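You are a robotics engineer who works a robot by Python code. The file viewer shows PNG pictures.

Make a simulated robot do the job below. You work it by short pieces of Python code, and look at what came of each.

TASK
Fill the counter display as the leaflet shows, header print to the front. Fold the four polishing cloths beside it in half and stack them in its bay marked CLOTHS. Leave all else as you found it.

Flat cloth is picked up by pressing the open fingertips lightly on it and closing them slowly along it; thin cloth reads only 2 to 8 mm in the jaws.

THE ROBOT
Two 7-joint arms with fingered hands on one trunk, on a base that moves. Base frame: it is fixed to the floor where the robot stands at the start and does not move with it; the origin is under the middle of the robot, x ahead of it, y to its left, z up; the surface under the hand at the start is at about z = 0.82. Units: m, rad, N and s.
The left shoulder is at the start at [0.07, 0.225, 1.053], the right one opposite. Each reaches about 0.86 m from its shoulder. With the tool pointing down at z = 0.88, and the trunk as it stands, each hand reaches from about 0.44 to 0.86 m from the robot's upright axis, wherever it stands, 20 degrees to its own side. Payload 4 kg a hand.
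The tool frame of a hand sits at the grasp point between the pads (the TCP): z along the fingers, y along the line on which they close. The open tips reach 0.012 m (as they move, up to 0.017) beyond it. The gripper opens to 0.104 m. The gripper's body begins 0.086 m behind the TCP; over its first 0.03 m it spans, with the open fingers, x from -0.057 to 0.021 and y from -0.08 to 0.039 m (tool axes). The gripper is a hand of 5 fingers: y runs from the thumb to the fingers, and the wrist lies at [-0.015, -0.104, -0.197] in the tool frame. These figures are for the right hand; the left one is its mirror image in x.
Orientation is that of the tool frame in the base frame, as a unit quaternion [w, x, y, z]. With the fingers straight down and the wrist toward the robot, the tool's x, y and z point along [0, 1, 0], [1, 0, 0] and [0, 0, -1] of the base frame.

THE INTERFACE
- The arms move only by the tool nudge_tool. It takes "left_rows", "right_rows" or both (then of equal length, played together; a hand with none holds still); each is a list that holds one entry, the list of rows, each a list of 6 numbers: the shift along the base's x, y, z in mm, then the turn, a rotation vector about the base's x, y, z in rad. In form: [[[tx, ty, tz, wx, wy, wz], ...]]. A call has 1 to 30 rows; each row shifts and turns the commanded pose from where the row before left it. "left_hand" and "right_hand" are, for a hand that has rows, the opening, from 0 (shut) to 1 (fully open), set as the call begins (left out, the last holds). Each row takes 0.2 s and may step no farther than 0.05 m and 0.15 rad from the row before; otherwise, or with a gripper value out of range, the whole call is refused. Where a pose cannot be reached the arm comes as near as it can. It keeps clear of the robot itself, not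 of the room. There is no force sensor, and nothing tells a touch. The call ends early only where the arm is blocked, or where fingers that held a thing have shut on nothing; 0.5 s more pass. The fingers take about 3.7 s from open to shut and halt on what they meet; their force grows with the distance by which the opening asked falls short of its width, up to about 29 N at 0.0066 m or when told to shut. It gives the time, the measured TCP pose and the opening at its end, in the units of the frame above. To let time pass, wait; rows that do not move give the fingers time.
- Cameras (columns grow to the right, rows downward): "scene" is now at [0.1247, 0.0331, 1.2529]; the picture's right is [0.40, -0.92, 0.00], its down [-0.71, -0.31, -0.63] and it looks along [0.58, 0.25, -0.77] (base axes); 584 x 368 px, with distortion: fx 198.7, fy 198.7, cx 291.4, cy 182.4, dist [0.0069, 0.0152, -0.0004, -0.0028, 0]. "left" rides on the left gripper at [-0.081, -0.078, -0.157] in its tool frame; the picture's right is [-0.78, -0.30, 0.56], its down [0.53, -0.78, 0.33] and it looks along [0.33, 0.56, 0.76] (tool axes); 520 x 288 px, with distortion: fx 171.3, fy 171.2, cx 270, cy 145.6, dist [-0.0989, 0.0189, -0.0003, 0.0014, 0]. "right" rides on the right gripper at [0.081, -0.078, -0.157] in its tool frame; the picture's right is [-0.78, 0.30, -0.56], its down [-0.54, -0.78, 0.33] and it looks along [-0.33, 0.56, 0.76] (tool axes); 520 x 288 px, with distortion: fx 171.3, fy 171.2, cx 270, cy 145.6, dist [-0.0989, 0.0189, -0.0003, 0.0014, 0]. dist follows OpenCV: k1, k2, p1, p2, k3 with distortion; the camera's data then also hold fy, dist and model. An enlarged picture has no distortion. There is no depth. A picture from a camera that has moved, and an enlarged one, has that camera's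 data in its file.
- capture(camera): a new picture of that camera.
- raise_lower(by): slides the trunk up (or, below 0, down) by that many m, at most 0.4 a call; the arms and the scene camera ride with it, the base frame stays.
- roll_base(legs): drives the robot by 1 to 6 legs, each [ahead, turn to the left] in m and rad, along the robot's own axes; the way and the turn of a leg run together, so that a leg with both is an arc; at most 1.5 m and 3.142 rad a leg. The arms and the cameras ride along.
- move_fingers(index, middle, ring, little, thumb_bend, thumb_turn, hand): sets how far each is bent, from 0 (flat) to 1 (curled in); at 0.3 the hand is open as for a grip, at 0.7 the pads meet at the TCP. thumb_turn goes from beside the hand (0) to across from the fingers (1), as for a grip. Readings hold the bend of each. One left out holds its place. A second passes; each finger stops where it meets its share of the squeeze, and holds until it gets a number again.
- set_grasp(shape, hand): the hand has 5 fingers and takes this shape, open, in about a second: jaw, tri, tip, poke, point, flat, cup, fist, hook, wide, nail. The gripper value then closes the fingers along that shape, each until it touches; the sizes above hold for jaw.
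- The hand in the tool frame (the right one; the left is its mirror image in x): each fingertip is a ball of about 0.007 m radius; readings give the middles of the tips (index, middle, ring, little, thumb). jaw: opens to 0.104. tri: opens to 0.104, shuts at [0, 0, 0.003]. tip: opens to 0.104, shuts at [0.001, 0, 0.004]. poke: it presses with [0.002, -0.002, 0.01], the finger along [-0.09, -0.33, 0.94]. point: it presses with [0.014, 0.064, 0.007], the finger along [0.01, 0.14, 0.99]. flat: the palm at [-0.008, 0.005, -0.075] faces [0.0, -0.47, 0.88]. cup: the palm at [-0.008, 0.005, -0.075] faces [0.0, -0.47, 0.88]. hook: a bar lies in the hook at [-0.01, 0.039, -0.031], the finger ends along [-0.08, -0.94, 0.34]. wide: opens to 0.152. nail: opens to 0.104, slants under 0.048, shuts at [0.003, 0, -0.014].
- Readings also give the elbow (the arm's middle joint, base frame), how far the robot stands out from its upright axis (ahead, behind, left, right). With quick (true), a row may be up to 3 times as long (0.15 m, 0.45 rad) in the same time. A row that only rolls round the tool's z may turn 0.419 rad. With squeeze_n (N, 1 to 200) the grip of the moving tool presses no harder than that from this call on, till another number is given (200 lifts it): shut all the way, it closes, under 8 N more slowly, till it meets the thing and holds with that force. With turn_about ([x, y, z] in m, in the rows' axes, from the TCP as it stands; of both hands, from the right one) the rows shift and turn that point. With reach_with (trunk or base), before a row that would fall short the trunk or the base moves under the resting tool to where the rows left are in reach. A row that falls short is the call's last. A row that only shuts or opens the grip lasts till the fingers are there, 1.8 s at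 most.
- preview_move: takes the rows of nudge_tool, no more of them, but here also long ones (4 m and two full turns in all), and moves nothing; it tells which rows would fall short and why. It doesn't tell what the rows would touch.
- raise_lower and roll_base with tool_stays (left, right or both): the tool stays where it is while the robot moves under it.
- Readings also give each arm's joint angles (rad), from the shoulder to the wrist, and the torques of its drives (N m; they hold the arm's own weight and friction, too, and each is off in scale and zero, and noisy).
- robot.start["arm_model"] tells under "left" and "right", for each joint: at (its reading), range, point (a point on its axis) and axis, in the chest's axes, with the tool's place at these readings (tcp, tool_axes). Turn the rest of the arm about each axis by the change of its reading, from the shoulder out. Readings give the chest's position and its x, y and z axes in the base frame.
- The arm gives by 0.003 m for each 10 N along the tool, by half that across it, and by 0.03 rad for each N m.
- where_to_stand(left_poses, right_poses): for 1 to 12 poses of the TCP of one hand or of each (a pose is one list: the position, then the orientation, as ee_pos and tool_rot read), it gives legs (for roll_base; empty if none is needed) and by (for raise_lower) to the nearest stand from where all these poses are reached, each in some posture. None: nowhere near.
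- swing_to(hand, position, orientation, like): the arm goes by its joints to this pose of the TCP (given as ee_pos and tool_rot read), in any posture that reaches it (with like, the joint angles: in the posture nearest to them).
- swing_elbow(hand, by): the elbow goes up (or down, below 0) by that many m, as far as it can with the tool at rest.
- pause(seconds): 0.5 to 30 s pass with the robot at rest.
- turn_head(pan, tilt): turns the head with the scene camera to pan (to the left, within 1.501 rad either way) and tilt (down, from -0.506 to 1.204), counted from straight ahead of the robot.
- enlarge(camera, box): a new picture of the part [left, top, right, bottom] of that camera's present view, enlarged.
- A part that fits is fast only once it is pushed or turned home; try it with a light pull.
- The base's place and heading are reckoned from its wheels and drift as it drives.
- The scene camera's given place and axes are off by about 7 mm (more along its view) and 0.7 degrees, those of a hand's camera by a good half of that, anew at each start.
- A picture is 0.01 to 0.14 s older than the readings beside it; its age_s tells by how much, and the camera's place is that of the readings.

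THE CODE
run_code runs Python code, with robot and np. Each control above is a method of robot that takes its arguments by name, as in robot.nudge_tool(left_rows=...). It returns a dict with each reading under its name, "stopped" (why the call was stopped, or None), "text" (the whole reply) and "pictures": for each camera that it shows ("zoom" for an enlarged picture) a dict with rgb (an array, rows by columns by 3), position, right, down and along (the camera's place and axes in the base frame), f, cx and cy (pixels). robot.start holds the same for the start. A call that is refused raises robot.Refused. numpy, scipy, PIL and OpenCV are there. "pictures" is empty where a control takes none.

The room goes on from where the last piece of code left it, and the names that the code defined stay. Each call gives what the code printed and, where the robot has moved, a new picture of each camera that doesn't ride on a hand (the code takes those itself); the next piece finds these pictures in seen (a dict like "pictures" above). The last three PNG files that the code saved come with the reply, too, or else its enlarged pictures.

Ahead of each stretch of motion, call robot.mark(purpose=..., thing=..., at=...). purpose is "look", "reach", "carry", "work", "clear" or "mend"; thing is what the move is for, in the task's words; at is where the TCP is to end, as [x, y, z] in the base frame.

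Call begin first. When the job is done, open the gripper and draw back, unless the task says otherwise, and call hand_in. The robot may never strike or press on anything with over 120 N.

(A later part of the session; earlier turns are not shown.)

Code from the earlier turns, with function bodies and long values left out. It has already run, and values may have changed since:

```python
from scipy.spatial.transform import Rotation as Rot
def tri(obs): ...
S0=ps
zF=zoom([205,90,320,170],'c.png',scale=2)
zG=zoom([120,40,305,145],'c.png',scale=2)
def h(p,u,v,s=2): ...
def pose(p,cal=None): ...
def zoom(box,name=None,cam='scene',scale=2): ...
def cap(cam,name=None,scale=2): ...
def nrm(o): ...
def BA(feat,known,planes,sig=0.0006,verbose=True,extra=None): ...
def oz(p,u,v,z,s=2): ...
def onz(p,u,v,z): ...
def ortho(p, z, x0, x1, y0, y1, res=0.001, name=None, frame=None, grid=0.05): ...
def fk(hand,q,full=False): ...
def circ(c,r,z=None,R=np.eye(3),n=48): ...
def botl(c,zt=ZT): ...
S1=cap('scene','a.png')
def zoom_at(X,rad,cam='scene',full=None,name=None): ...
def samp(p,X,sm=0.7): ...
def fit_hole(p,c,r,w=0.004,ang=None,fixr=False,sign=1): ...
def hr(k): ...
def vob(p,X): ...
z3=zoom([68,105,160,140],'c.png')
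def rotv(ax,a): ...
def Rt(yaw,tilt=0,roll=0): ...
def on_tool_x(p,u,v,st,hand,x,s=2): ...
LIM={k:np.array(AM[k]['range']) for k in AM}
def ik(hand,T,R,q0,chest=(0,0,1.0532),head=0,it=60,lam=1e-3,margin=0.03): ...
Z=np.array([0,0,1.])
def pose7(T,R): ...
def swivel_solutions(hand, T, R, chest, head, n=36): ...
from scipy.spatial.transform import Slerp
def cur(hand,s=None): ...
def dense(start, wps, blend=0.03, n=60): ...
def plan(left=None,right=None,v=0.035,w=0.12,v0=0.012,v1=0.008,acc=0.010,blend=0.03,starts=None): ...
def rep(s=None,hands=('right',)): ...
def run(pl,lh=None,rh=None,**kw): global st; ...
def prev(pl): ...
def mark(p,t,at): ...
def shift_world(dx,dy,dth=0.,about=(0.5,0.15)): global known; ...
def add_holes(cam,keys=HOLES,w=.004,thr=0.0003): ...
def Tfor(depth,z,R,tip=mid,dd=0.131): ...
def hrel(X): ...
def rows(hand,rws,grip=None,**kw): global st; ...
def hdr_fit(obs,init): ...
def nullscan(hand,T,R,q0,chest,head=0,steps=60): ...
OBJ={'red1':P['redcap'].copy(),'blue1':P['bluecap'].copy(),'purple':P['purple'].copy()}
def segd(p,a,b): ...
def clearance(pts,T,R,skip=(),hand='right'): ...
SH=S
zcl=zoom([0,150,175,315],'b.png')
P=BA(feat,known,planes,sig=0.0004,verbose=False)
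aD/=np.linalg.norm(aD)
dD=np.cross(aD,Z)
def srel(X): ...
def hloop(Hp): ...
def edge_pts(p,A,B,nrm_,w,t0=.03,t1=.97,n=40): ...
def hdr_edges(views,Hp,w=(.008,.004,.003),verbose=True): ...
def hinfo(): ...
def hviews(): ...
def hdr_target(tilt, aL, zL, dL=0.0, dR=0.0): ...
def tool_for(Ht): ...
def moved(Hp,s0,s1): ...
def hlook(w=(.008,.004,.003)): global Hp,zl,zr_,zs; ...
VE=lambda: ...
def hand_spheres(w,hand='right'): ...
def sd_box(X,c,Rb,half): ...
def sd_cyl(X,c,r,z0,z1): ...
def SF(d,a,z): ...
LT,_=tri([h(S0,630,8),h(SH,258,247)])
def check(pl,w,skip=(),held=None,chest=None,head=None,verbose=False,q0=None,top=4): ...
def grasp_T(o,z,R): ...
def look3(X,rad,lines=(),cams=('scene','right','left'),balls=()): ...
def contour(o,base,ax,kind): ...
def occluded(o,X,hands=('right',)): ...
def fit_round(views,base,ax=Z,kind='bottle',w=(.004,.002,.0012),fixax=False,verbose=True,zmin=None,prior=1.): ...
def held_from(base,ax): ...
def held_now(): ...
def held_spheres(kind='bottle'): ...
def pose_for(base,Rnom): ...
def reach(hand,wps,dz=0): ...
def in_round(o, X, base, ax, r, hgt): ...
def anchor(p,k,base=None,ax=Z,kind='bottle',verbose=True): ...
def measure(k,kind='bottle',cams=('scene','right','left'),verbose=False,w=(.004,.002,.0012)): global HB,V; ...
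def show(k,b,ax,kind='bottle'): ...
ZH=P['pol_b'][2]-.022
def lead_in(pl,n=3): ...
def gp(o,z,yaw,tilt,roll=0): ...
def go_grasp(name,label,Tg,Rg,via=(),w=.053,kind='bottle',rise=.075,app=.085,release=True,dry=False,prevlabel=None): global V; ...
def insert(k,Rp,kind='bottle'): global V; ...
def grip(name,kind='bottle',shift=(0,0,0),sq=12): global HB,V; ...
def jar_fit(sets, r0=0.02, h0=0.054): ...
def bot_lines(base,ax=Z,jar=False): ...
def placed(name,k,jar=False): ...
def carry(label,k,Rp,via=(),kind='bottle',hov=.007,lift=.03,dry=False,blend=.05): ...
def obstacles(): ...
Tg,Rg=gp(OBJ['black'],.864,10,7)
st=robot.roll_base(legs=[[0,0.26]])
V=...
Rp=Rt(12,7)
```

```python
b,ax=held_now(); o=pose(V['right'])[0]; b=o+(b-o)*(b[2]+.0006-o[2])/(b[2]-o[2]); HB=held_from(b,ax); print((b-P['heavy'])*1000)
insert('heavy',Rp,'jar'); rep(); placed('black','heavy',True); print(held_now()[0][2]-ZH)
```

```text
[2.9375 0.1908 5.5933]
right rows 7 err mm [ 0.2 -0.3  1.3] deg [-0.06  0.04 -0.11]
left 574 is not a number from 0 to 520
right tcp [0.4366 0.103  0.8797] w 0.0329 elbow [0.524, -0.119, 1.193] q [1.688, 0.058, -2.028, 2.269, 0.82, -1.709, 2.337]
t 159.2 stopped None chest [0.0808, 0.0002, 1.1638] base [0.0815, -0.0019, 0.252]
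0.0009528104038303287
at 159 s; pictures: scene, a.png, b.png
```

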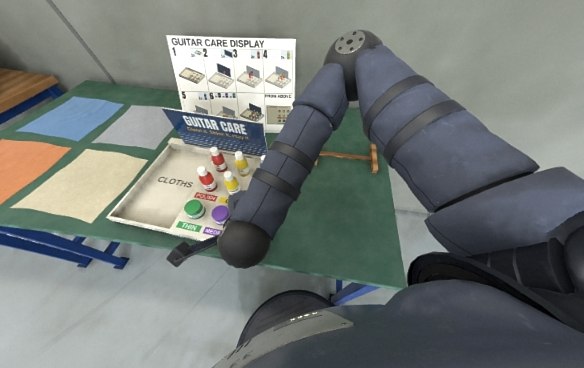

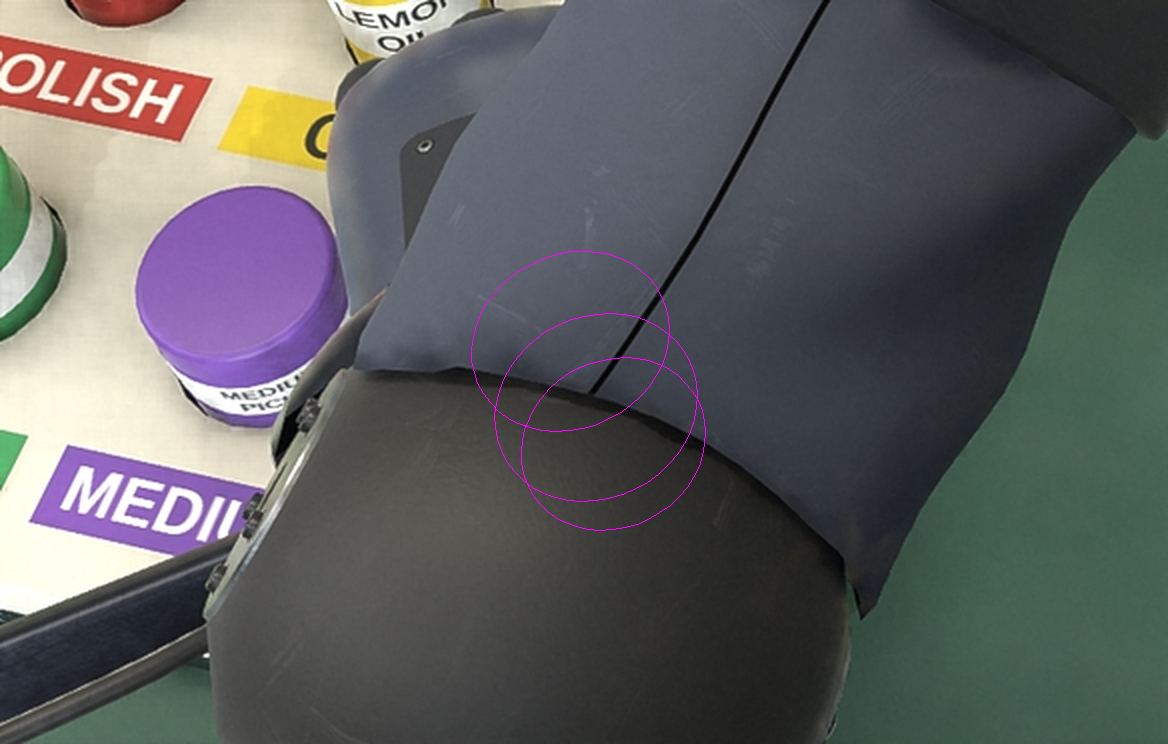

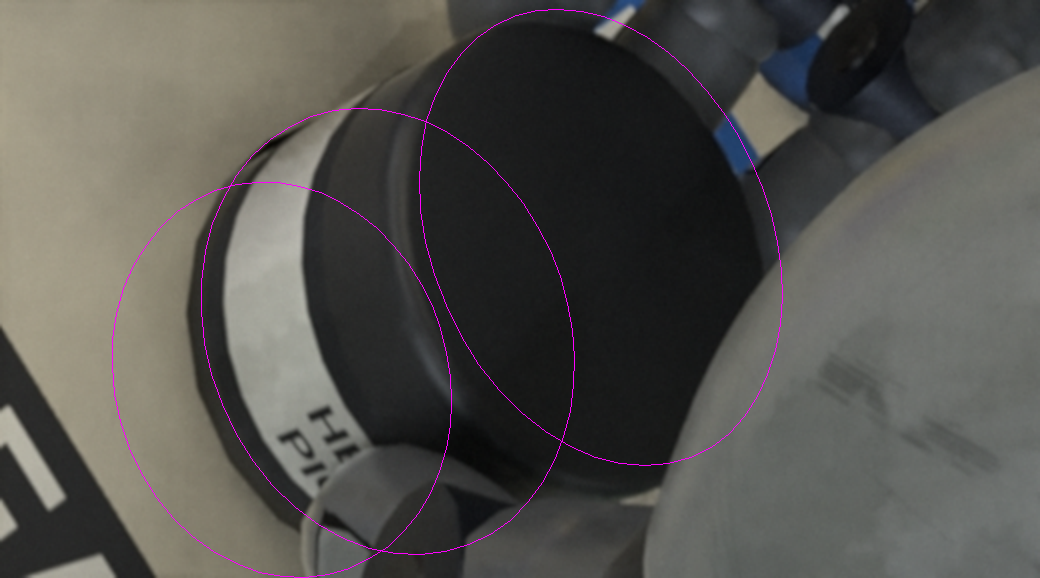

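```python
def da(X): X=np.atleast_2d(X)-P['slotR']; return np.c_[X@dD,X@aD]
ZC=.822
CL={'cream':[(141,682),(476,668),(614,356),(339,366)],'grey':[(352,334),(629,306),(699,102),(467,123)],'blue':[(17,354),(293,341),(434,126),(198,135)]}
CLW={k:np.array([oz(zcl,u,v,ZC) for u,v in c]) for k,c in CL.items()}
CLW['orange']=np.array([oz(zG,55,354,ZC),oz(zcl,89,694,ZC),oz(zcl,277,375,ZC),oz(zG,367,232,ZC)])
for k,c in CLW.items():
    print(k,np.round(da(c),3).tolist(),'sides',np.round(np.linalg.norm(c-np.roll(c,-1,0),axis=1),3),'centre',c.mean(0),da(c.mean(0)))
    e=(c[3]-c[0])+(c[2]-c[1]); print('   heading',np.degrees(np.arctan2(e[1],e[0])))
bayf=tri([h(zF,716,135),h(z3,198,548)]); print('bay floor corner',bayf,da(bayf[0]))
for n,(p,u,v) in dict(inFL=(zcl,549,625),inFR=(zcl,794,616),deckBL=(zcl,886,268),inBL=(zcl,694,278),outFL=(zcl,537,633)).items(): print(n,da(oz(p,u,v,.8535)))
for z in(.828,.83,.832): print(z,da(oz(zF,180,433,z)),da(oz(zF,716,135,z)),da(oz(zcl,565,622,z)))
print('table FL',da(oz(zG,27,408,.82)),'front edge',da(oz(zG,558,742,.82)),da(oz(S0,1007,712,.82)),'back left',da(oz(zcl,225,44,.82)),'legs',da(oz(S0,393,393,0)),da(oz(S0,355,367,0)),da(oz(S1,637,548,0)))
print('robot',da(np.array(st['chest position'])),'leaflet',da(P['leafBL']),da(LT),da(P['leafBR']))
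fr=lambda W: P['slotR']*[1,1,0]+W[:,:1]*dD+W[:,1:2]*aD+W[:,2:]*Z
_=ortho(SH,.822,-.45,.5,-.1,1.1,res=.0012,name='a.png',frame=fr,grid=.1)
```

```text
cream [[-0.311, 0.657], [-0.311, 0.419], [-0.07, 0.419], [-0.071, 0.657]] sides [0.239 0.241 0.238 0.24 ] centre [0.6558 0.6079 0.822 ] [[-0.1907  0.5378]]
   heading -19.048158185333183
grey [[-0.041, 0.663], [-0.021, 0.425], [0.217, 0.448], [0.197, 0.681]] sides [0.238 0.24  0.234 0.239] centre [0.9249 0.5329 0.822 ] [[0.0881 0.5545]]
   heading -14.0341432955565
blue [[-0.05, 0.949], [-0.046, 0.712], [0.195, 0.714], [0.191, 0.953]] sides [0.237 0.24  0.239 0.241] centre [1.0006 0.8003 0.822 ] [[0.0727 0.8319]]
   heading -18.199433435264396
orange [[-0.336, 0.92], [-0.318, 0.689], [-0.077, 0.706], [-0.096, 0.943]] sides [0.231 0.241 0.238 0.241] centre [0.7306 0.8748 0.822 ] [[-0.2069  0.8145]]
   heading -14.247959532497337
bay floor corner (array([0.763 , 0.3749, 0.8339]), [0.0004, 0.0004]) [[-0.0136  0.3523]]
inFL [[-0.2891  0.3543]]
inFR [[-0.2893  0.1802]]
deckBL [[-0.0075  0.1833]]
inBL [[-0.0116  0.3525]]
outFL [[-0.294   0.3605]]
0.828 [[-0.2744  0.361 ]] [[-0.0069  0.3595]] [[-0.2833  0.3627]]
0.83 [[-0.2755  0.3585]] [[-0.0093  0.3569]] [[-0.2837  0.3612]]
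0.832 [[-0.2766  0.3559]] [[-0.0118  0.3544]] [[-0.284   0.3597]]
table FL [[-0.3766  0.8631]] front edge [[-0.3305  0.3334]] [[-0.2936 -0.4154]] back left [[0.3216 1.0128]] legs [[-0.3422  0.9526]] [[-0.3733  1.177 ]] [[-0.2544 -0.387 ]]
robot [[-0.5366 -0.2239]] leaflet [[0.098  0.3672]] [[0.2478 0.399 ]] [[ 0.1756 -0.0453]]
at 159 s; pictures: a.png
```

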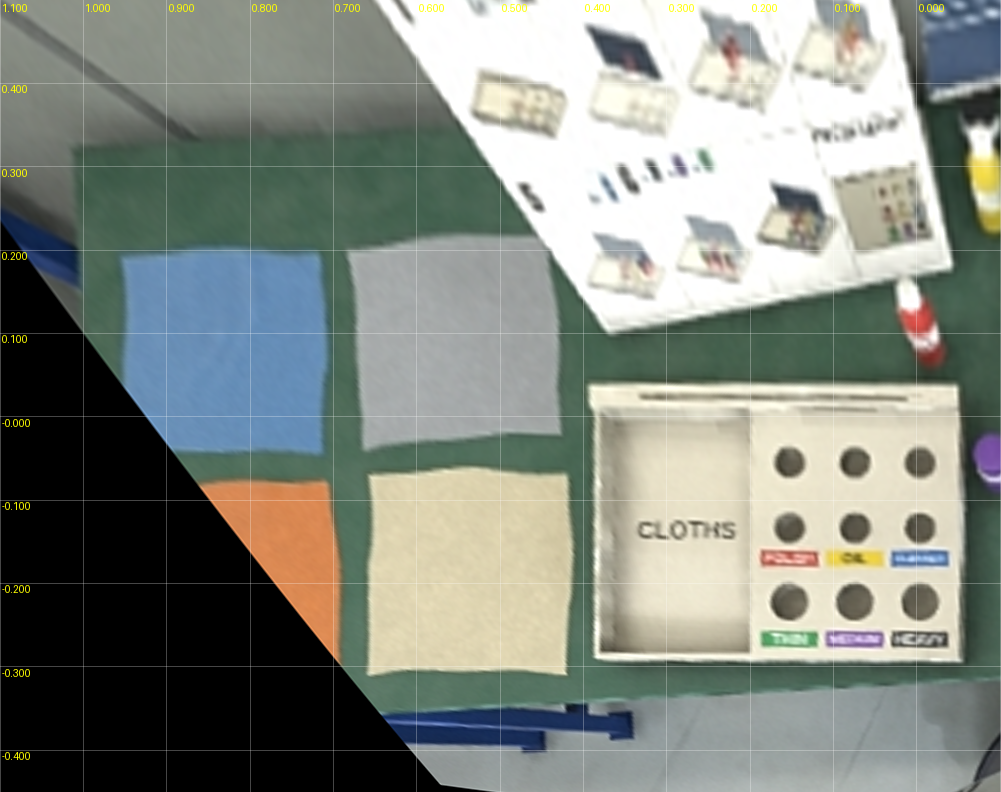

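```python
HD=np.degrees(np.arctan2(dD[1],dD[0]))
def cloth_frame(c):
    e=(c[3]-c[0])+(c[2]-c[1]); e[2]=0; e/=np.linalg.norm(e); return c.mean(0),e
def pair(C,e,z,leanL=0,leanR=0,off=(.072,-.078),tiltL=0,tiltR=0):
    hd=np.degrees(np.arctan2(e[1],e[0])); c=np.r_[C[:2],z]; l=np.cross(Z,e)
    RL=rotv(l,-np.radians(leanL))@Rt(hd-90,tiltL); RR=rotv(l,-np.radians(leanR))@Rt(hd+90,tiltR)
    return (c+e*off[0],RL),(c+e*off[1],RR)
def qmargin(hand,q): return float(np.min(np.minimum(q-LIM[hand][:,0],LIM[hand][:,1]-q)))
def body_clear(pts,T,R,hand,chest):
    t=np.linspace(0,1,6)[:,None]; X=np.r_[pts[3]+t*(pts[5]-pts[3]),pts[1]+t[3:]*(pts[3]-pts[1]),[T+R@np.array([.083*(1 if hand=='right' else -1),-.087,-.168])]]
    return float((np.linalg.norm(X[:,:2]-chest[:2],axis=1)).min())
Q0={'left':np.array([1.3,.7,-1.3,1.3,1.6,-1.1,-.3]),'right':np.array([1.4,.5,-1.5,1.9,1.4,-.9,.05])}
def evalstand(d,a,hrel,tr,tasks,verbose=False):
    ch=SF(d,a,1.053+tr); head=np.radians(HD+hrel); out={}
    for nm,(pL,pR) in tasks.items():
        r=[]
        for hand,(T,R) in(('left',pL),('right',pR)):
            q,e,pts=ik(hand,T,R,Q0[hand],ch,head,it=40); r.append((round(e*1000),round(float(q[3]),2),round(body_clear(pts,T,R,hand,ch),2)))
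            if verbose: print(nm,hand,round(e,4),np.round(q,2),np.round(pts[3],2))
        out[nm]=r
    return out
tasks={k:pair(*cloth_frame(CLW[k]),.832,leanL=12 if k in('grey','blue') else 0) for k in CLW}
tasks['bay']=pair(SF(-.15,.225,0),dD,.85); tasks['bayup']=pair(SF(-.15,.32,0),dD,.99)
for d in(-.56,-.60):
  for a in(.55,.62,.68):
    for tr in(0.,.1):
        print(d,a,tr,evalstand(d,a,0,tr,tasks))
```

```text
-0.56 0.55 0.0 {'cream': [(0, 1.88, 0.37), (0, 2.43, 0.23)], 'grey': [(0, 0.57, 0.35), (0, 1.27, 0.39)], 'blue': [(0, 0.52, 0.4), (17, 0.61, 0.29)], 'orange': [(0, 1.95, 0.43), (0, 1.74, 0.26)], 'bay': [(18, 0.87, 0.29), (0, 2.13, 0.43)], 'bayup': [(0, 1.09, 0.32), (0, 2.2, 0.4)]}
-0.56 0.55 0.1 {'cream': [(0, 1.81, 0.37), (0, 2.34, 0.23)], 'grey': [(0, 0.35, 0.34), (0, 1.19, 0.38)], 'blue': [(0, 0.23, 0.38), (25, 0.58, 0.28)], 'orange': [(0, 1.88, 0.43), (0, 1.66, 0.26)], 'bay': [(22, 0.84, 0.28), (0, 2.08, 0.43)], 'bayup': [(0, 1.19, 0.32), (0, 2.3, 0.4)]}
-0.56 0.62 0.0 {'cream': [(0, 1.77, 0.36), (4, 2.48, 0.27)], 'grey': [(0, 0.15, 0.31), (0, 1.34, 0.4)], 'blue': [(0, 0.71, 0.39), (0, 0.83, 0.32)], 'orange': [(0, 2.03, 0.43), (0, 1.97, 0.22)], 'bay': [(87, 0.9, 0.29), (0, 1.96, 0.43)], 'bayup': [(6, 0.78, 0.28), (0, 2.09, 0.43)]}
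-0.56 0.62 0.1 {'cream': [(0, 1.7, 0.36), (0, 2.4, 0.27)], 'grey': [(10, 0.13, 0.31), (0, 1.26, 0.39)], 'blue': [(0, 0.56, 0.38), (0, 0.71, 0.3)], 'orange': [(0, 1.96, 0.43), (0, 1.9, 0.22)], 'bay': [(93, 0.84, 0.28), (0, 1.9, 0.43)], 'bayup': [(0, 0.85, 0.29), (0, 2.18, 0.43)]}
-0.56 0.68 0.0 {'cream': [(0, 1.63, 0.36), (6, 2.48, 0.31)], 'grey': [(16, 0.13, 0.3), (0, 1.35, 0.41)], 'blue': [(0, 0.77, 0.39), (0, 1.07, 0.34)], 'orange': [(0, 2.07, 0.4), (0, 2.15, 0.2)], 'bay': [(144, 0.91, 0.29), (0, 1.78, 0.43)], 'bayup': [(51, 0.87, 0.28), (0, 1.96, 0.43)]}
-0.56 0.68 0.1 {'cream': [(0, 1.56, 0.35), (0, 2.41, 0.31)], 'grey': [(26, 0.07, 0.3), (0, 1.27, 0.4)], 'blue': [(0, 0.64, 0.38), (0, 0.98, 0.34)], 'orange': [(0, 1.99, 0.4), (0, 2.07, 0.2)], 'bay': [(153, 0.88, 0.28), (0, 1.73, 0.43)], 'bayup': [(45, 0.91, 0.29), (0, 2.05, 0.43)]}
-0.6 0.55 0.0 {'cream': [(0, 1.72, 0.39), (0, 2.3, 0.27)], 'grey': [(19, 0.13, 0.33), (0, 1.02, 0.38)], 'blue': [(21, 0.13, 0.38), (38, 0.53, 0.29)], 'orange': [(0, 1.8, 0.43), (0, 1.64, 0.29)], 'bay': [(32, 0.77, 0.29), (0, 2.01, 0.43)], 'bayup': [(0, 0.86, 0.31), (0, 2.07, 0.43)]}
-0.6 0.55 0.1 {'cream': [(0, 1.65, 0.39), (0, 2.22, 0.27)], 'grey': [(29, 0.06, 0.33), (0, 0.93, 0.37)], 'blue': [(38, 0.2, 0.37), (47, 0.5, 0.28)], 'orange': [(0, 1.73, 0.43), (0, 1.57, 0.29)], 'bay': [(37, 0.74, 0.28), (0, 1.95, 0.43)], 'bayup': [(0, 0.97, 0.32), (0, 2.16, 0.43)]}
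-0.6 0.62 0.0 {'cream': [(0, 1.61, 0.38), (0, 2.36, 0.3)], 'grey': [(32, 0.06, 0.32), (0, 1.1, 0.39)], 'blue': [(10, 0.13, 0.37), (0, 0.4, 0.29)], 'orange': [(0, 1.88, 0.43), (0, 1.88, 0.26)], 'bay': [(93, 0.79, 0.29), (0, 1.84, 0.43)], 'bayup': [(22, 0.68, 0.28), (0, 1.97, 0.43)]}
-0.6 0.62 0.1 {'cream': [(0, 1.54, 0.37), (0, 2.28, 0.3)], 'grey': [(42, 0.06, 0.31), (0, 1.01, 0.38)], 'blue': [(19, 0.13, 0.36), (8, 0.34, 0.28)], 'orange': [(0, 1.81, 0.42), (0, 1.8, 0.26)], 'bay': [(102, 0.78, 0.28), (0, 1.79, 0.43)], 'bayup': [(14, 0.73, 0.29), (0, 2.05, 0.43)]}
-0.6 0.68 0.0 {'cream': [(0, 1.47, 0.36), (0, 2.37, 0.34)], 'grey': [(48, 0.06, 0.31), (0, 1.11, 0.4)], 'blue': [(6, 0.13, 0.36), (0, 0.79, 0.33)], 'orange': [(0, 1.91, 0.42), (0, 2.04, 0.24)], 'bay': [(150, 0.86, 0.29), (0, 1.66, 0.43)], 'bayup': [(64, 0.78, 0.28), (0, 1.84, 0.43)]}
-0.6 0.68 0.1 {'cream': [(0, 1.4, 0.35), (0, 2.28, 0.34)], 'grey': [(58, 0.06, 0.3), (0, 1.02, 0.39)], 'blue': [(15, 0.13, 0.35), (0, 0.67, 0.32)], 'orange': [(0, 1.84, 0.42), (0, 1.97, 0.24)], 'bay': [(161, 0.9, 0.28), (0, 1.61, 0.43)], 'bayup': [(58, 0.82, 0.29), (0, 1.93, 0.43)]}
at 159 s; pictures: none, as the robot has not moved
```

```python
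tasks={k:pair(*cloth_frame(CLW[k]),.832,leanL=10 if k in('grey','blue') else 0,leanR=8 if k=='blue' else 0,off=(.07,-.075)) for k in CLW}
tasks['bay']=pair(SF(-.15,.315,0),dD,.85,tiltL=25,tiltR=-15,off=(.07,-.075)); tasks['bayup']=pair(SF(-.15,.205,0),dD,.96,tiltL=22,tiltR=-5,leanL=6,off=(.07,-.075))
for d in(-.545,-.565):
  for a in(.54,.57,.60):
    for hr_ in(-8,0,8):
        print(d,a,hr_,evalstand(d,a,hr_,.03,tasks))
```

```text
-0.545 0.54 -8 {'cream': [(0, 2.07, 0.35), (0, 2.33, 0.22)], 'grey': [(0, 0.98, 0.39), (0, 1.12, 0.36)], 'blue': [(0, 0.87, 0.42), (50, 0.9, 0.29)], 'orange': [(0, 2.07, 0.43), (0, 1.61, 0.26)], 'bay': [(0, 1.62, 0.37), (0, 2.29, 0.36)], 'bayup': [(0, 1.35, 0.34), (0, 2.07, 0.43)]}
-0.545 0.54 0 {'cream': [(0, 1.95, 0.35), (0, 2.44, 0.22)], 'grey': [(0, 0.7, 0.36), (0, 1.31, 0.38)], 'blue': [(0, 0.6, 0.4), (7, 0.72, 0.29)], 'orange': [(0, 1.99, 0.43), (0, 1.71, 0.26)], 'bay': [(0, 1.47, 0.34), (0, 2.4, 0.36)], 'bayup': [(0, 1.18, 0.31), (0, 2.15, 0.43)]}
-0.545 0.54 8 {'cream': [(0, 1.82, 0.35), (15, 2.48, 0.22)], 'grey': [(6, 0.13, 0.31), (0, 1.48, 0.4)], 'blue': [(9, 0.13, 0.36), (0, 0.93, 0.32)], 'orange': [(0, 1.88, 0.43), (0, 1.82, 0.26)], 'bay': [(0, 1.31, 0.32), (2, 2.48, 0.36)], 'bayup': [(9, 1.05, 0.29), (0, 2.21, 0.42)]}
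-0.545 0.57 -8 {'cream': [(0, 2.03, 0.35), (0, 2.37, 0.23)], 'grey': [(0, 0.94, 0.38), (0, 1.16, 0.37)], 'blue': [(0, 0.94, 0.42), (28, 0.85, 0.29)], 'orange': [(0, 2.12, 0.43), (0, 1.72, 0.24)], 'bay': [(0, 1.54, 0.36), (0, 2.27, 0.38)], 'bayup': [(0, 1.23, 0.32), (0, 2.01, 0.43)]}
-0.545 0.57 0 {'cream': [(0, 1.91, 0.35), (0, 2.48, 0.23)], 'grey': [(0, 0.63, 0.35), (0, 1.35, 0.39)], 'blue': [(0, 0.69, 0.4), (0, 0.84, 0.3)], 'orange': [(0, 2.03, 0.43), (0, 1.82, 0.24)], 'bay': [(0, 1.38, 0.33), (0, 2.37, 0.38)], 'bayup': [(0, 1.03, 0.29), (0, 2.08, 0.43)]}
-0.545 0.57 8 {'cream': [(0, 1.78, 0.35), (25, 2.48, 0.23)], 'grey': [(10, 0.13, 0.3), (0, 1.51, 0.41)], 'blue': [(3, 0.13, 0.36), (0, 1.08, 0.33)], 'orange': [(0, 1.92, 0.43), (0, 1.92, 0.24)], 'bay': [(0, 1.22, 0.31), (0, 2.46, 0.38)], 'bayup': [(35, 1.09, 0.29), (0, 2.13, 0.41)]}
-0.545 0.6 -8 {'cream': [(0, 1.99, 0.34), (0, 2.4, 0.25)], 'grey': [(0, 0.89, 0.37), (0, 1.19, 0.38)], 'blue': [(0, 0.99, 0.42), (7, 0.8, 0.29)], 'orange': [(0, 2.16, 0.43), (0, 1.83, 0.22)], 'bay': [(0, 1.45, 0.35), (0, 2.24, 0.4)], 'bayup': [(0, 1.08, 0.31), (0, 1.94, 0.43)]}
-0.545 0.6 0 {'cream': [(0, 1.86, 0.34), (6, 2.48, 0.25)], 'grey': [(0, 0.53, 0.34), (0, 1.38, 0.4)], 'blue': [(0, 0.76, 0.4), (0, 0.99, 0.32)], 'orange': [(0, 2.07, 0.43), (0, 1.92, 0.22)], 'bay': [(0, 1.28, 0.32), (0, 2.34, 0.4)], 'bayup': [(13, 0.97, 0.29), (0, 2.01, 0.43)]}
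-0.545 0.6 8 {'cream': [(0, 1.72, 0.34), (32, 2.48, 0.25)], 'grey': [(16, 0.13, 0.29), (0, 1.54, 0.41)], 'blue': [(0, 0.27, 0.36), (0, 1.2, 0.35)], 'orange': [(0, 1.96, 0.43), (0, 2.03, 0.22)], 'bay': [(0, 1.11, 0.29), (0, 2.42, 0.4)], 'bayup': [(81, 1.04, 0.29), (0, 2.05, 0.41)]}
-0.565 0.54 -8 {'cream': [(0, 2.0, 0.37), (0, 2.26, 0.23)], 'grey': [(0, 0.82, 0.38), (0, 0.98, 0.35)], 'blue': [(0, 0.68, 0.41), (59, 0.85, 0.29)], 'orange': [(0, 2.0, 0.43), (0, 1.56, 0.27)], 'bay': [(0, 1.54, 0.37), (0, 2.22, 0.37)], 'bayup': [(0, 1.27, 0.33), (0, 2.01, 0.43)]}
-0.565 0.54 0 {'cream': [(0, 1.87, 0.37), (0, 2.38, 0.23)], 'grey': [(0, 0.41, 0.34), (0, 1.2, 0.38)], 'blue': [(1, 0.13, 0.38), (16, 0.67, 0.29)], 'orange': [(0, 1.91, 0.43), (0, 1.67, 0.27)], 'bay': [(0, 1.39, 0.34), (0, 2.33, 0.37)], 'bayup': [(0, 1.08, 0.3), (0, 2.09, 0.43)]}
-0.565 0.54 8 {'cream': [(0, 1.74, 0.37), (0, 2.48, 0.23)], 'grey': [(22, 0.13, 0.31), (0, 1.38, 0.4)], 'blue': [(25, 0.19, 0.36), (0, 0.8, 0.31)], 'orange': [(0, 1.81, 0.43), (0, 1.78, 0.27)], 'bay': [(0, 1.21, 0.31), (0, 2.43, 0.37)], 'bayup': [(16, 1.0, 0.29), (0, 2.15, 0.42)]}
-0.565 0.57 -8 {'cream': [(0, 1.96, 0.37), (0, 2.3, 0.25)], 'grey': [(0, 0.77, 0.38), (0, 1.03, 0.36)], 'blue': [(0, 0.77, 0.41), (37, 0.81, 0.29)], 'orange': [(0, 2.05, 0.43), (0, 1.67, 0.25)], 'bay': [(0, 1.46, 0.36), (0, 2.2, 0.39)], 'bayup': [(0, 1.14, 0.32), (0, 1.94, 0.43)]}
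-0.565 0.57 0 {'cream': [(0, 1.83, 0.37), (0, 2.41, 0.25)], 'grey': [(0, 0.23, 0.33), (0, 1.24, 0.39)], 'blue': [(0, 0.4, 0.39), (0, 0.68, 0.29)], 'orange': [(0, 1.96, 0.43), (0, 1.78, 0.25)], 'bay': [(0, 1.3, 0.33), (0, 2.31, 0.39)], 'bayup': [(0, 0.93, 0.29), (0, 2.02, 0.43)]}
-0.565 0.57 8 {'cream': [(0, 1.69, 0.37), (10, 2.48, 0.25)], 'grey': [(26, 0.06, 0.3), (0, 1.42, 0.41)], 'blue': [(19, 0.13, 0.36), (0, 0.97, 0.33)], 'orange': [(0, 1.85, 0.43), (0, 1.89, 0.25)], 'bay': [(0, 1.11, 0.3), (0, 2.4, 0.39)], 'bayup': [(41, 1.04, 0.29), (0, 2.08, 0.42)]}
-0.565 0.6 -8 {'cream': [(0, 1.92, 0.36), (0, 2.33, 0.26)], 'grey': [(0, 0.7, 0.37), (0, 1.06, 0.37)], 'blue': [(0, 0.83, 0.41), (17, 0.75, 0.29)], 'orange': [(0, 2.09, 0.43), (0, 1.77, 0.24)], 'bay': [(0, 1.37, 0.35), (0, 2.17, 0.41)], 'bayup': [(0, 0.99, 0.3), (0, 1.87, 0.43)]}
-0.565 0.6 0 {'cream': [(0, 1.78, 0.36), (0, 2.44, 0.26)], 'grey': [(5, 0.13, 0.31), (0, 1.27, 0.39)], 'blue': [(0, 0.52, 0.39), (0, 0.86, 0.31)], 'orange': [(0, 1.99, 0.43), (0, 1.88, 0.24)], 'bay': [(0, 1.19, 0.32), (0, 2.27, 0.41)], 'bayup': [(18, 0.91, 0.29), (0, 1.95, 0.43)]}
-0.565 0.6 8 {'cream': [(0, 1.64, 0.36), (16, 2.48, 0.26)], 'grey': [(32, 0.06, 0.3), (0, 1.44, 0.41)], 'blue': [(15, 0.13, 0.35), (0, 1.1, 0.34)], 'orange': [(0, 1.88, 0.42), (0, 1.99, 0.24)], 'bay': [(0, 1.0, 0.29), (0, 2.36, 0.41)], 'bayup': [(82, 0.99, 0.29), (0, 2.0, 0.42)]}
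at 159 s; pictures: none, as the robot has not moved
```

```python
def rframe(s=None):
    s=s or st; return np.array(s['chest position']),np.arctan2(s['chest axes'][0][1],s['chest axes'][0][0])
def vmap(pose_,stand):
    ch,hd=rframe(); Rr=rotv(Z,hd-stand[1]+1e-9); return ch+Rr@(pose_[0]-stand[0]),Rr@pose_[1]
def vprev(seq,stand,nsub=1):
    a={}
    for i,hand in enumerate(('left','right')):
        T,R=cur(hand); rws=[]
        for pr_ in seq:
            Tt,Rr=vmap(pr_[i],stand); rws.append(np.r_[(Tt-T)*1000,Rot.from_matrix(Rr@R.T).as_rotvec()].tolist()); T,R=Tt,Rr
        a[hand+'_rows']=[rws]
    t=robot.preview_move(**a)['text'].split('\n'); return ' || '.join(x[:170] for x in t if 'fingertips' not in x)
def lift(pr_,dz): return tuple((T+Z*dz,R) for T,R in pr_)
OFF=(.07,-.075)
ready=pair(SF(-.15,.54,0),dD,.99,off=OFF)
for d,a,tr in((-.55,.57,.11),(-.55,.57,.04),(-.565,.57,.04)):
    stand=(SF(d,a,1.053+tr),np.radians(HD)); print(d,a,tr)
    for k in('cream','orange','grey','blue'):
        pk=pair(*cloth_frame(CLW[k]),.832,leanL=13 if k in('grey','blue') else 0,leanR=8 if k=='blue' else 0,off=OFF)
        print('  ',k,vprev([ready,lift(pk,.06),pk,lift(pk,.14),lift(tasks['bayup'],.03),tasks['bayup'],tasks['bay']],stand))
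```

```text
-0.55 0.57 0.11
   cream every row is in reach
   orange every row is in reach
   grey every row is in reach
   blue every row is in reach
-0.55 0.57 0.04
   cream every row is in reach
   orange every row is in reach
   grey every row is in reach
   blue every row is in reach
-0.565 0.57 0.04
   cream every row is in reach
   orange every row is in reach
   grey every row is in reach
   blue every row is in reach
at 159 s; pictures: scene
```

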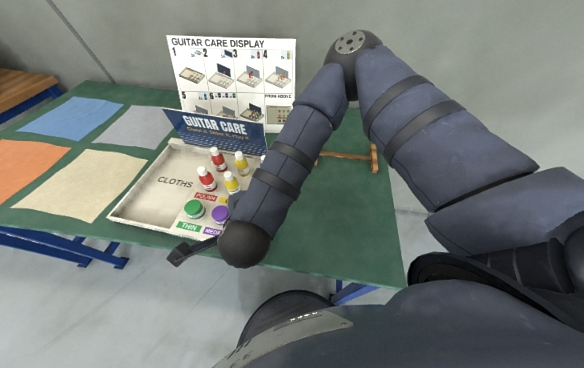

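```python
import inspect
rep(hands=('left','right'))
p=cap('scene','a.png'); p=cap('right','b.png'); p=cap('left','c.png')
```

```text
left tcp [0.4716 0.6391 1.0202] w 0.1037 elbow [0.127, 0.557, 1.094] q [0.88, 1.182, -0.354, 1.267, 1.567, -1.518, -0.691]
right tcp [0.4366 0.103  0.8797] w 0.0329 elbow [0.524, -0.119, 1.193] q [1.688, 0.058, -2.028, 2.269, 0.82, -1.709, 2.337]
t 159.2 stopped None chest [0.0808, 0.0002, 1.1638] base [0.0815, -0.0019, 0.252]
at 159 s; pictures: a.png, b.png, c.png
```

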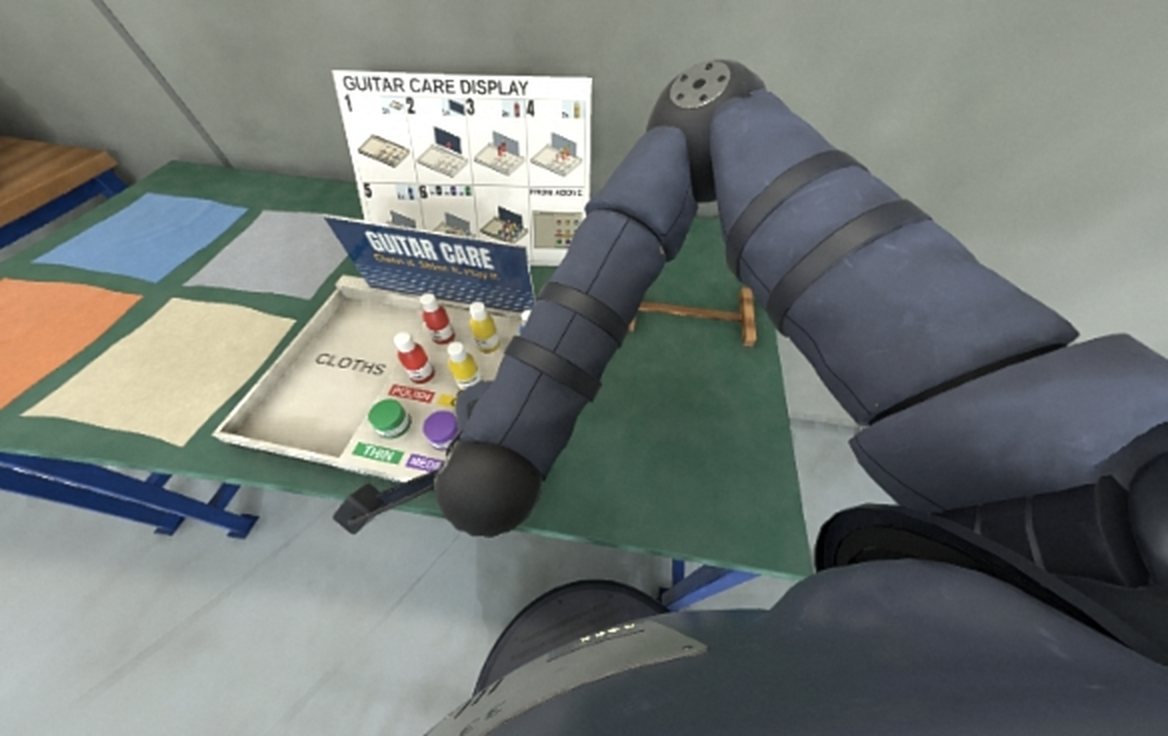

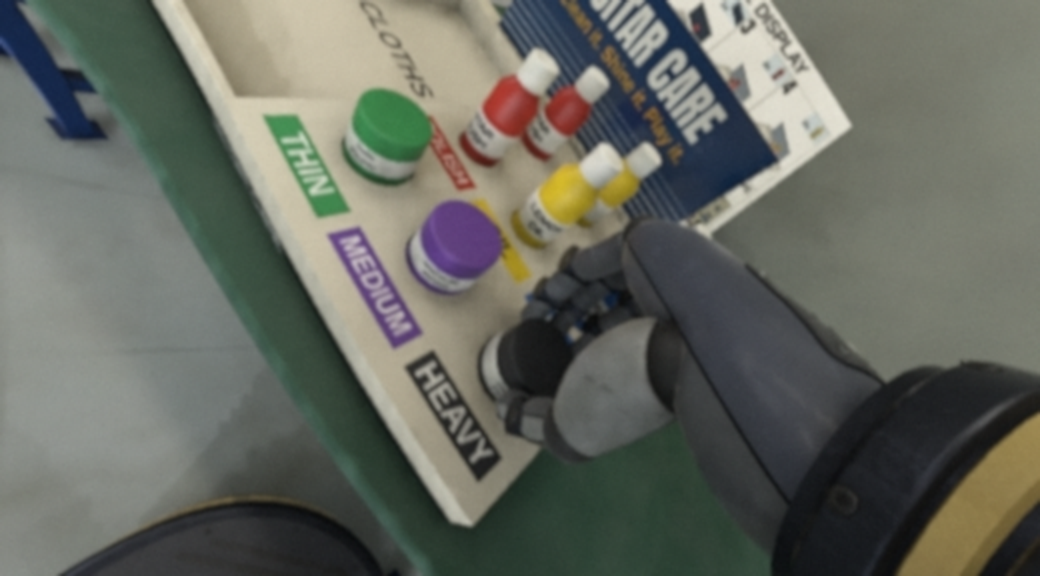

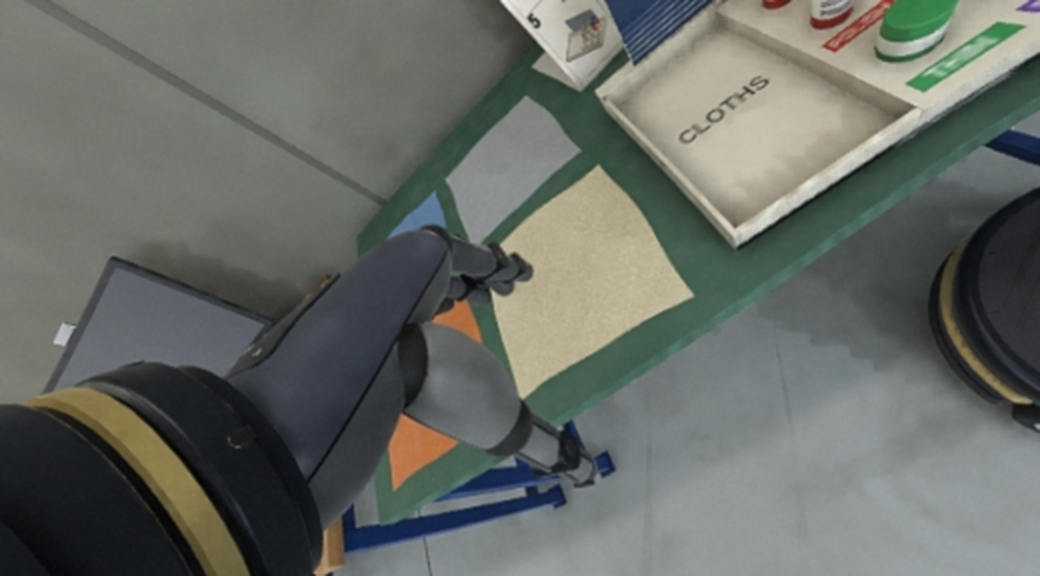

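```python
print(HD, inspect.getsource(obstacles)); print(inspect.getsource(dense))
stand=(SF(-0.55,0.57,1.163),np.arctan2(dD[1],dD[0]))
rL=vmap(ready[0],stand); rR=vmap(ready[1],stand)
print(rL[0],da(rL[0]),rR[0],da(rR[0]))
print(st['right_fingertips'],st['left_fingertips'])
print(st['stands out'])
for k,v in tasks.items(): print(k,[ (np.round(da(x[0])[0],3),round(x[0][2],3)) for x in v])
```

```text
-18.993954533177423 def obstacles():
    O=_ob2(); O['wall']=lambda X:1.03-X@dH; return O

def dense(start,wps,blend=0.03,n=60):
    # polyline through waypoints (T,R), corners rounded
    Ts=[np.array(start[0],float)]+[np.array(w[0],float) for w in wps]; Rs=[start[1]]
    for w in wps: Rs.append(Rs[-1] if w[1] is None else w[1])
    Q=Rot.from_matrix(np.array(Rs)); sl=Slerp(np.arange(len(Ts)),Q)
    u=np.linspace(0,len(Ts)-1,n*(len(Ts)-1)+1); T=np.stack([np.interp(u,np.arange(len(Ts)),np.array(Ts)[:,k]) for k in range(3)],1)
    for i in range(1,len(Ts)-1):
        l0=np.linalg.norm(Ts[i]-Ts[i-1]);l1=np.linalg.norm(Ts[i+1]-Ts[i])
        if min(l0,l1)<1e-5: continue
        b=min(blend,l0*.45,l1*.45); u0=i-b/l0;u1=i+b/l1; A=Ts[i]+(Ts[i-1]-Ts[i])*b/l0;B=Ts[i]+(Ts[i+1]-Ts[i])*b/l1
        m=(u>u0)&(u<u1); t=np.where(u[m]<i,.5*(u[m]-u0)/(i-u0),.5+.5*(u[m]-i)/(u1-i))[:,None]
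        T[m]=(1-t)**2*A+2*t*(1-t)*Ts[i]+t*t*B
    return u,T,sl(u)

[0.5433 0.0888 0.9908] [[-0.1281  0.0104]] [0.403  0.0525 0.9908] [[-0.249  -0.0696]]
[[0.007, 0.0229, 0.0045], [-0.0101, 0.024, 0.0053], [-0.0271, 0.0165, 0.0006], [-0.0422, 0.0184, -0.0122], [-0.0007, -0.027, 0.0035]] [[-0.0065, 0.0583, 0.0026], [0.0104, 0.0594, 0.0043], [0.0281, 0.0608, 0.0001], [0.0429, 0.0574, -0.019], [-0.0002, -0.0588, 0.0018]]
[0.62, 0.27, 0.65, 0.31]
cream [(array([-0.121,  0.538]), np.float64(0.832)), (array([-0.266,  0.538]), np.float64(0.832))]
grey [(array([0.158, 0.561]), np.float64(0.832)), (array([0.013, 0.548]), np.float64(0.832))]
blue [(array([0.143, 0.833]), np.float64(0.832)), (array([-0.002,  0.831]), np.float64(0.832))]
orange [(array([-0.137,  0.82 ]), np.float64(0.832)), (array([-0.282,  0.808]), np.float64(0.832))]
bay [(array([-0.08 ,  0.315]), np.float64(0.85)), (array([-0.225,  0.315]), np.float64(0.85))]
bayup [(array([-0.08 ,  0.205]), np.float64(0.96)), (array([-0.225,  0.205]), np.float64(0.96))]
at 159 s; pictures: none, as the robot has not moved
```

```python
T,R=cur('right'); TL,RL=cur('left')
up=T+Z*0.10
midL=(TL*0.75+rL[0]*0.25, Rot.from_matrix(RL).as_matrix())
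Rm=Slerp([0,1],Rot.from_matrix([RL,rL[1]]))(0.25).as_matrix()
wl=[(TL*0.75+rL[0]*0.25,Rm),(rL[0]+Z*0.01,rL[1])]
wr=[(up,R),(rR[0]+Z*0.01,rR[1])]
pl=lead_in(plan(left=wl,right=wr,v=0.04,w=0.13,blend=0.015),4)
qs=check(pl,{'left':(0.104,0.05),'right':(0.033,0.052)},top=8)
print(list(OBJ.keys()))
prev(pl)
```

```text
left n 23 ik err 0.0001 q end [ 1.11  0.3  -0.86  1.74  1.4  -1.56 -0.34] elbow [0.35 0.39 1.03]
right n 23 ik err 0.0047 q end [ 1.93  0.76 -1.82  2.34  1.8  -0.75 -0.06] elbow [ 0.49 -0.35  1.25]
[(-0.004, 'r', 'black', 0, 0), (0.011, 'r', 'deck', 4, 48), (0.015, 'r', 'blue2', 5, 28), (0.027, 'r', 'purple', 4, 2), (0.051, 'r', 'yel1', 3, 20), (0.054, 'l', 'yel1', 22, 48), (0.055, 'l', 'blue1', 23, 12), (0.055, 'l', 'blue2', 22, 0)]
arm-arm [ 0.057 23.   ]
['red1', 'red2', 'yel2', 'yel1', 'blue1', 'blue2', 'purple', 'green', 'black']
every row is in reach
left fingertips at the last pose, as now bent (base frame): [[0.552, 0.031, 0.998], [0.568, 0.034, 0.997], [0.585, 0.037, 1.001], [0.599, 0.044, 1.02], [0.528, 0.145, 0.999]]
right fingertips at the last pose, as now bent (base frame): [[0.39, 0.073, 0.996], [0.407, 0.078, 0.995], [0.424, 0.076, 1.0], [0.438, 0.081, 1.012], [0.409, 0.026, 0.997]]
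at 159 s; pictures: scene
```

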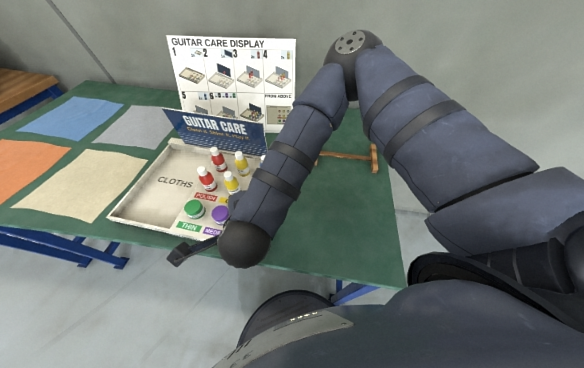

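```python
mark('clear','black pick jar (HEAVY)',rR[0]+Z*0.01)
run(pl,lh=0.48,rh=0.50)
rep(hands=('left','right'))
p=cap('scene','a.png'); p=cap('right','b.png'); p=cap('left','c.png')
print(st['right_fingertips'],st['left_fingertips'],st['stands out'])
```

```text
left rows 23 err mm [-0.  -1.3  0.6] deg [ 0.36 -0.07  0.32]
right rows 23 err mm [-0.2 -0.7 -0.5] deg [ 0.37 -0.18  0.32]
left tcp [0.5433 0.0875 1.0014] w 0.0499 elbow [0.356, 0.386, 1.031] q [1.108, 0.29, -0.85, 1.747, 1.391, -1.566, -0.333]
right tcp [0.4028 0.0518 1.0003] w 0.0514 elbow [0.489, -0.35, 1.243] q [1.916, 0.771, -1.801, 2.346, 1.792, -0.761, -0.065]
t 165.0 stopped None chest [0.0812, -0.0004, 1.1625] base [0.0815, -0.0019, 0.252]
[[0.0063, 0.0332, 0.0036], [-0.011, 0.0333, 0.0041], [-0.0265, 0.0332, 0.0011], [-0.0417, 0.0359, -0.0121], [0.0005, -0.0336, 0.0035]] [[-0.0057, 0.0328, 0.0043], [0.0114, 0.0323, 0.0043], [0.027, 0.0326, -0.0003], [0.0419, 0.0351, -0.0114], [0.0003, -0.0332, 0.0024]] [0.53, 0.27, 0.38, 0.51]
at 165 s; pictures: scene, a.png, b.png, c.png
```

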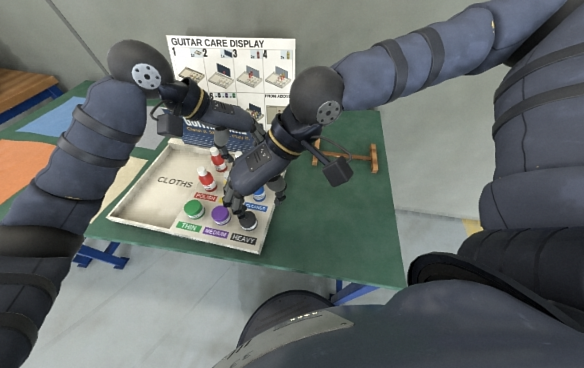

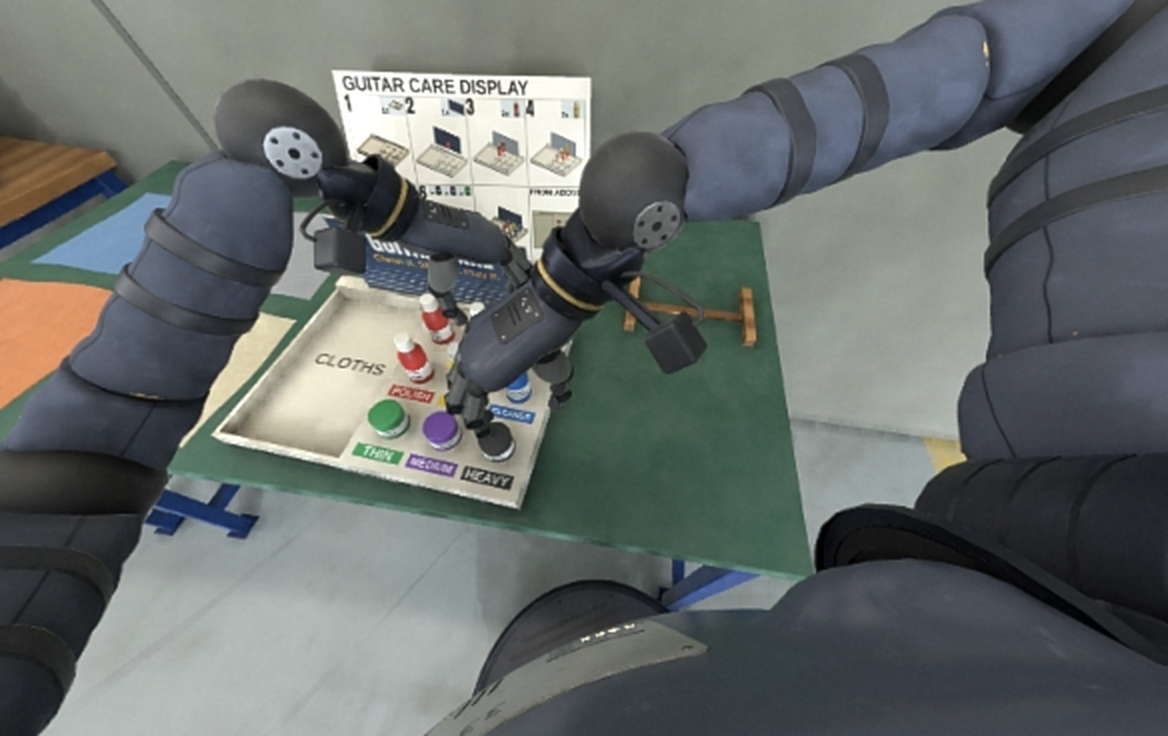

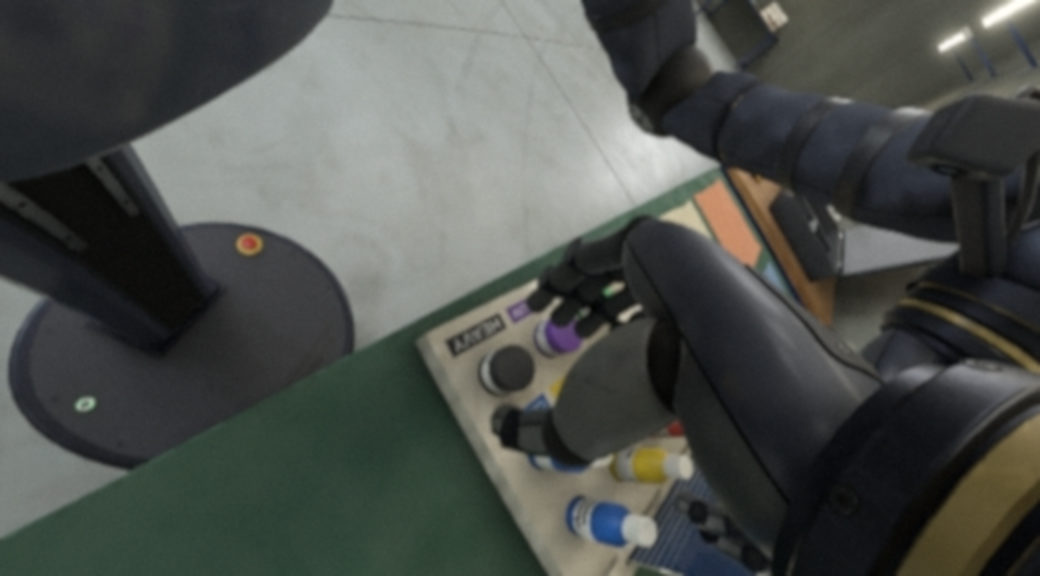

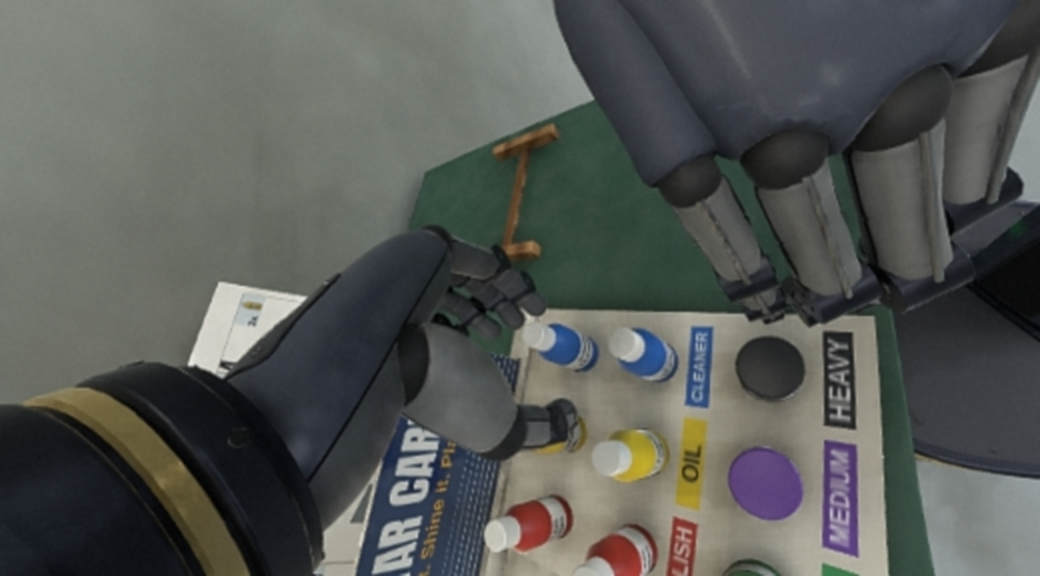

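```python
x,y,th=st['robot x, y, heading']; s0=da(np.array([x,y,0.]))[0]; h0=th-np.radians(HD)
r=0.11; goal=np.array([-0.552,0.57]); t=np.radians(100)
for i in range(20):
    A=np.array([goal[0],goal[1]-r])+r*np.array([-np.sin(t),np.cos(t)]); t=np.arctan2(A[1]-s0[1],A[0]-s0[0])
legs=[[0,float(t-h0)],[float(np.linalg.norm(A-s0)),0],[float(r*t),float(-t)]]
print(s0,np.degrees([h0,t]),legs)
mark('reach','polishing cloths',ready[0][0])
st=robot.roll_base(legs=legs); print(st['stopped']); 
st=robot.turn_head(pan=0.0,tilt=0.95)
rep(hands=('left','right')); print(da(np.array(st['chest position'])))
p=cap('scene','a.png'); pr=cap('right','b.png'); pl_=cap('left','c.png')
```

```text
[-0.5353 -0.2257] [ 33.4325 100.624 ] [[0, 1.1727122606052294], [0.6770305494119205, 0], [0.19318412357016057, -1.756219305183278]]
stopped in leg 1: the robot was blocked (the scanner: something stands in the base's way); the commanded pose is now the measured one
left tcp [0.4975 0.2183 1.0013] w 0.0499 elbow [0.231, 0.449, 1.031] q [1.107, 0.291, -0.848, 1.749, 1.391, -1.566, -0.333]
right tcp [0.3738 0.1433 1.0001] w 0.0514 elbow [0.573, -0.217, 1.243] q [1.916, 0.771, -1.801, 2.346, 1.791, -0.759, -0.061]
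t 171.4 stopped None chest [0.0811, -0.0, 1.1625] base [0.0838, 0.0005, 0.551]
[[-0.5363 -0.224 ]]
at 171 s; pictures: scene, a.png, b.png, c.png
```

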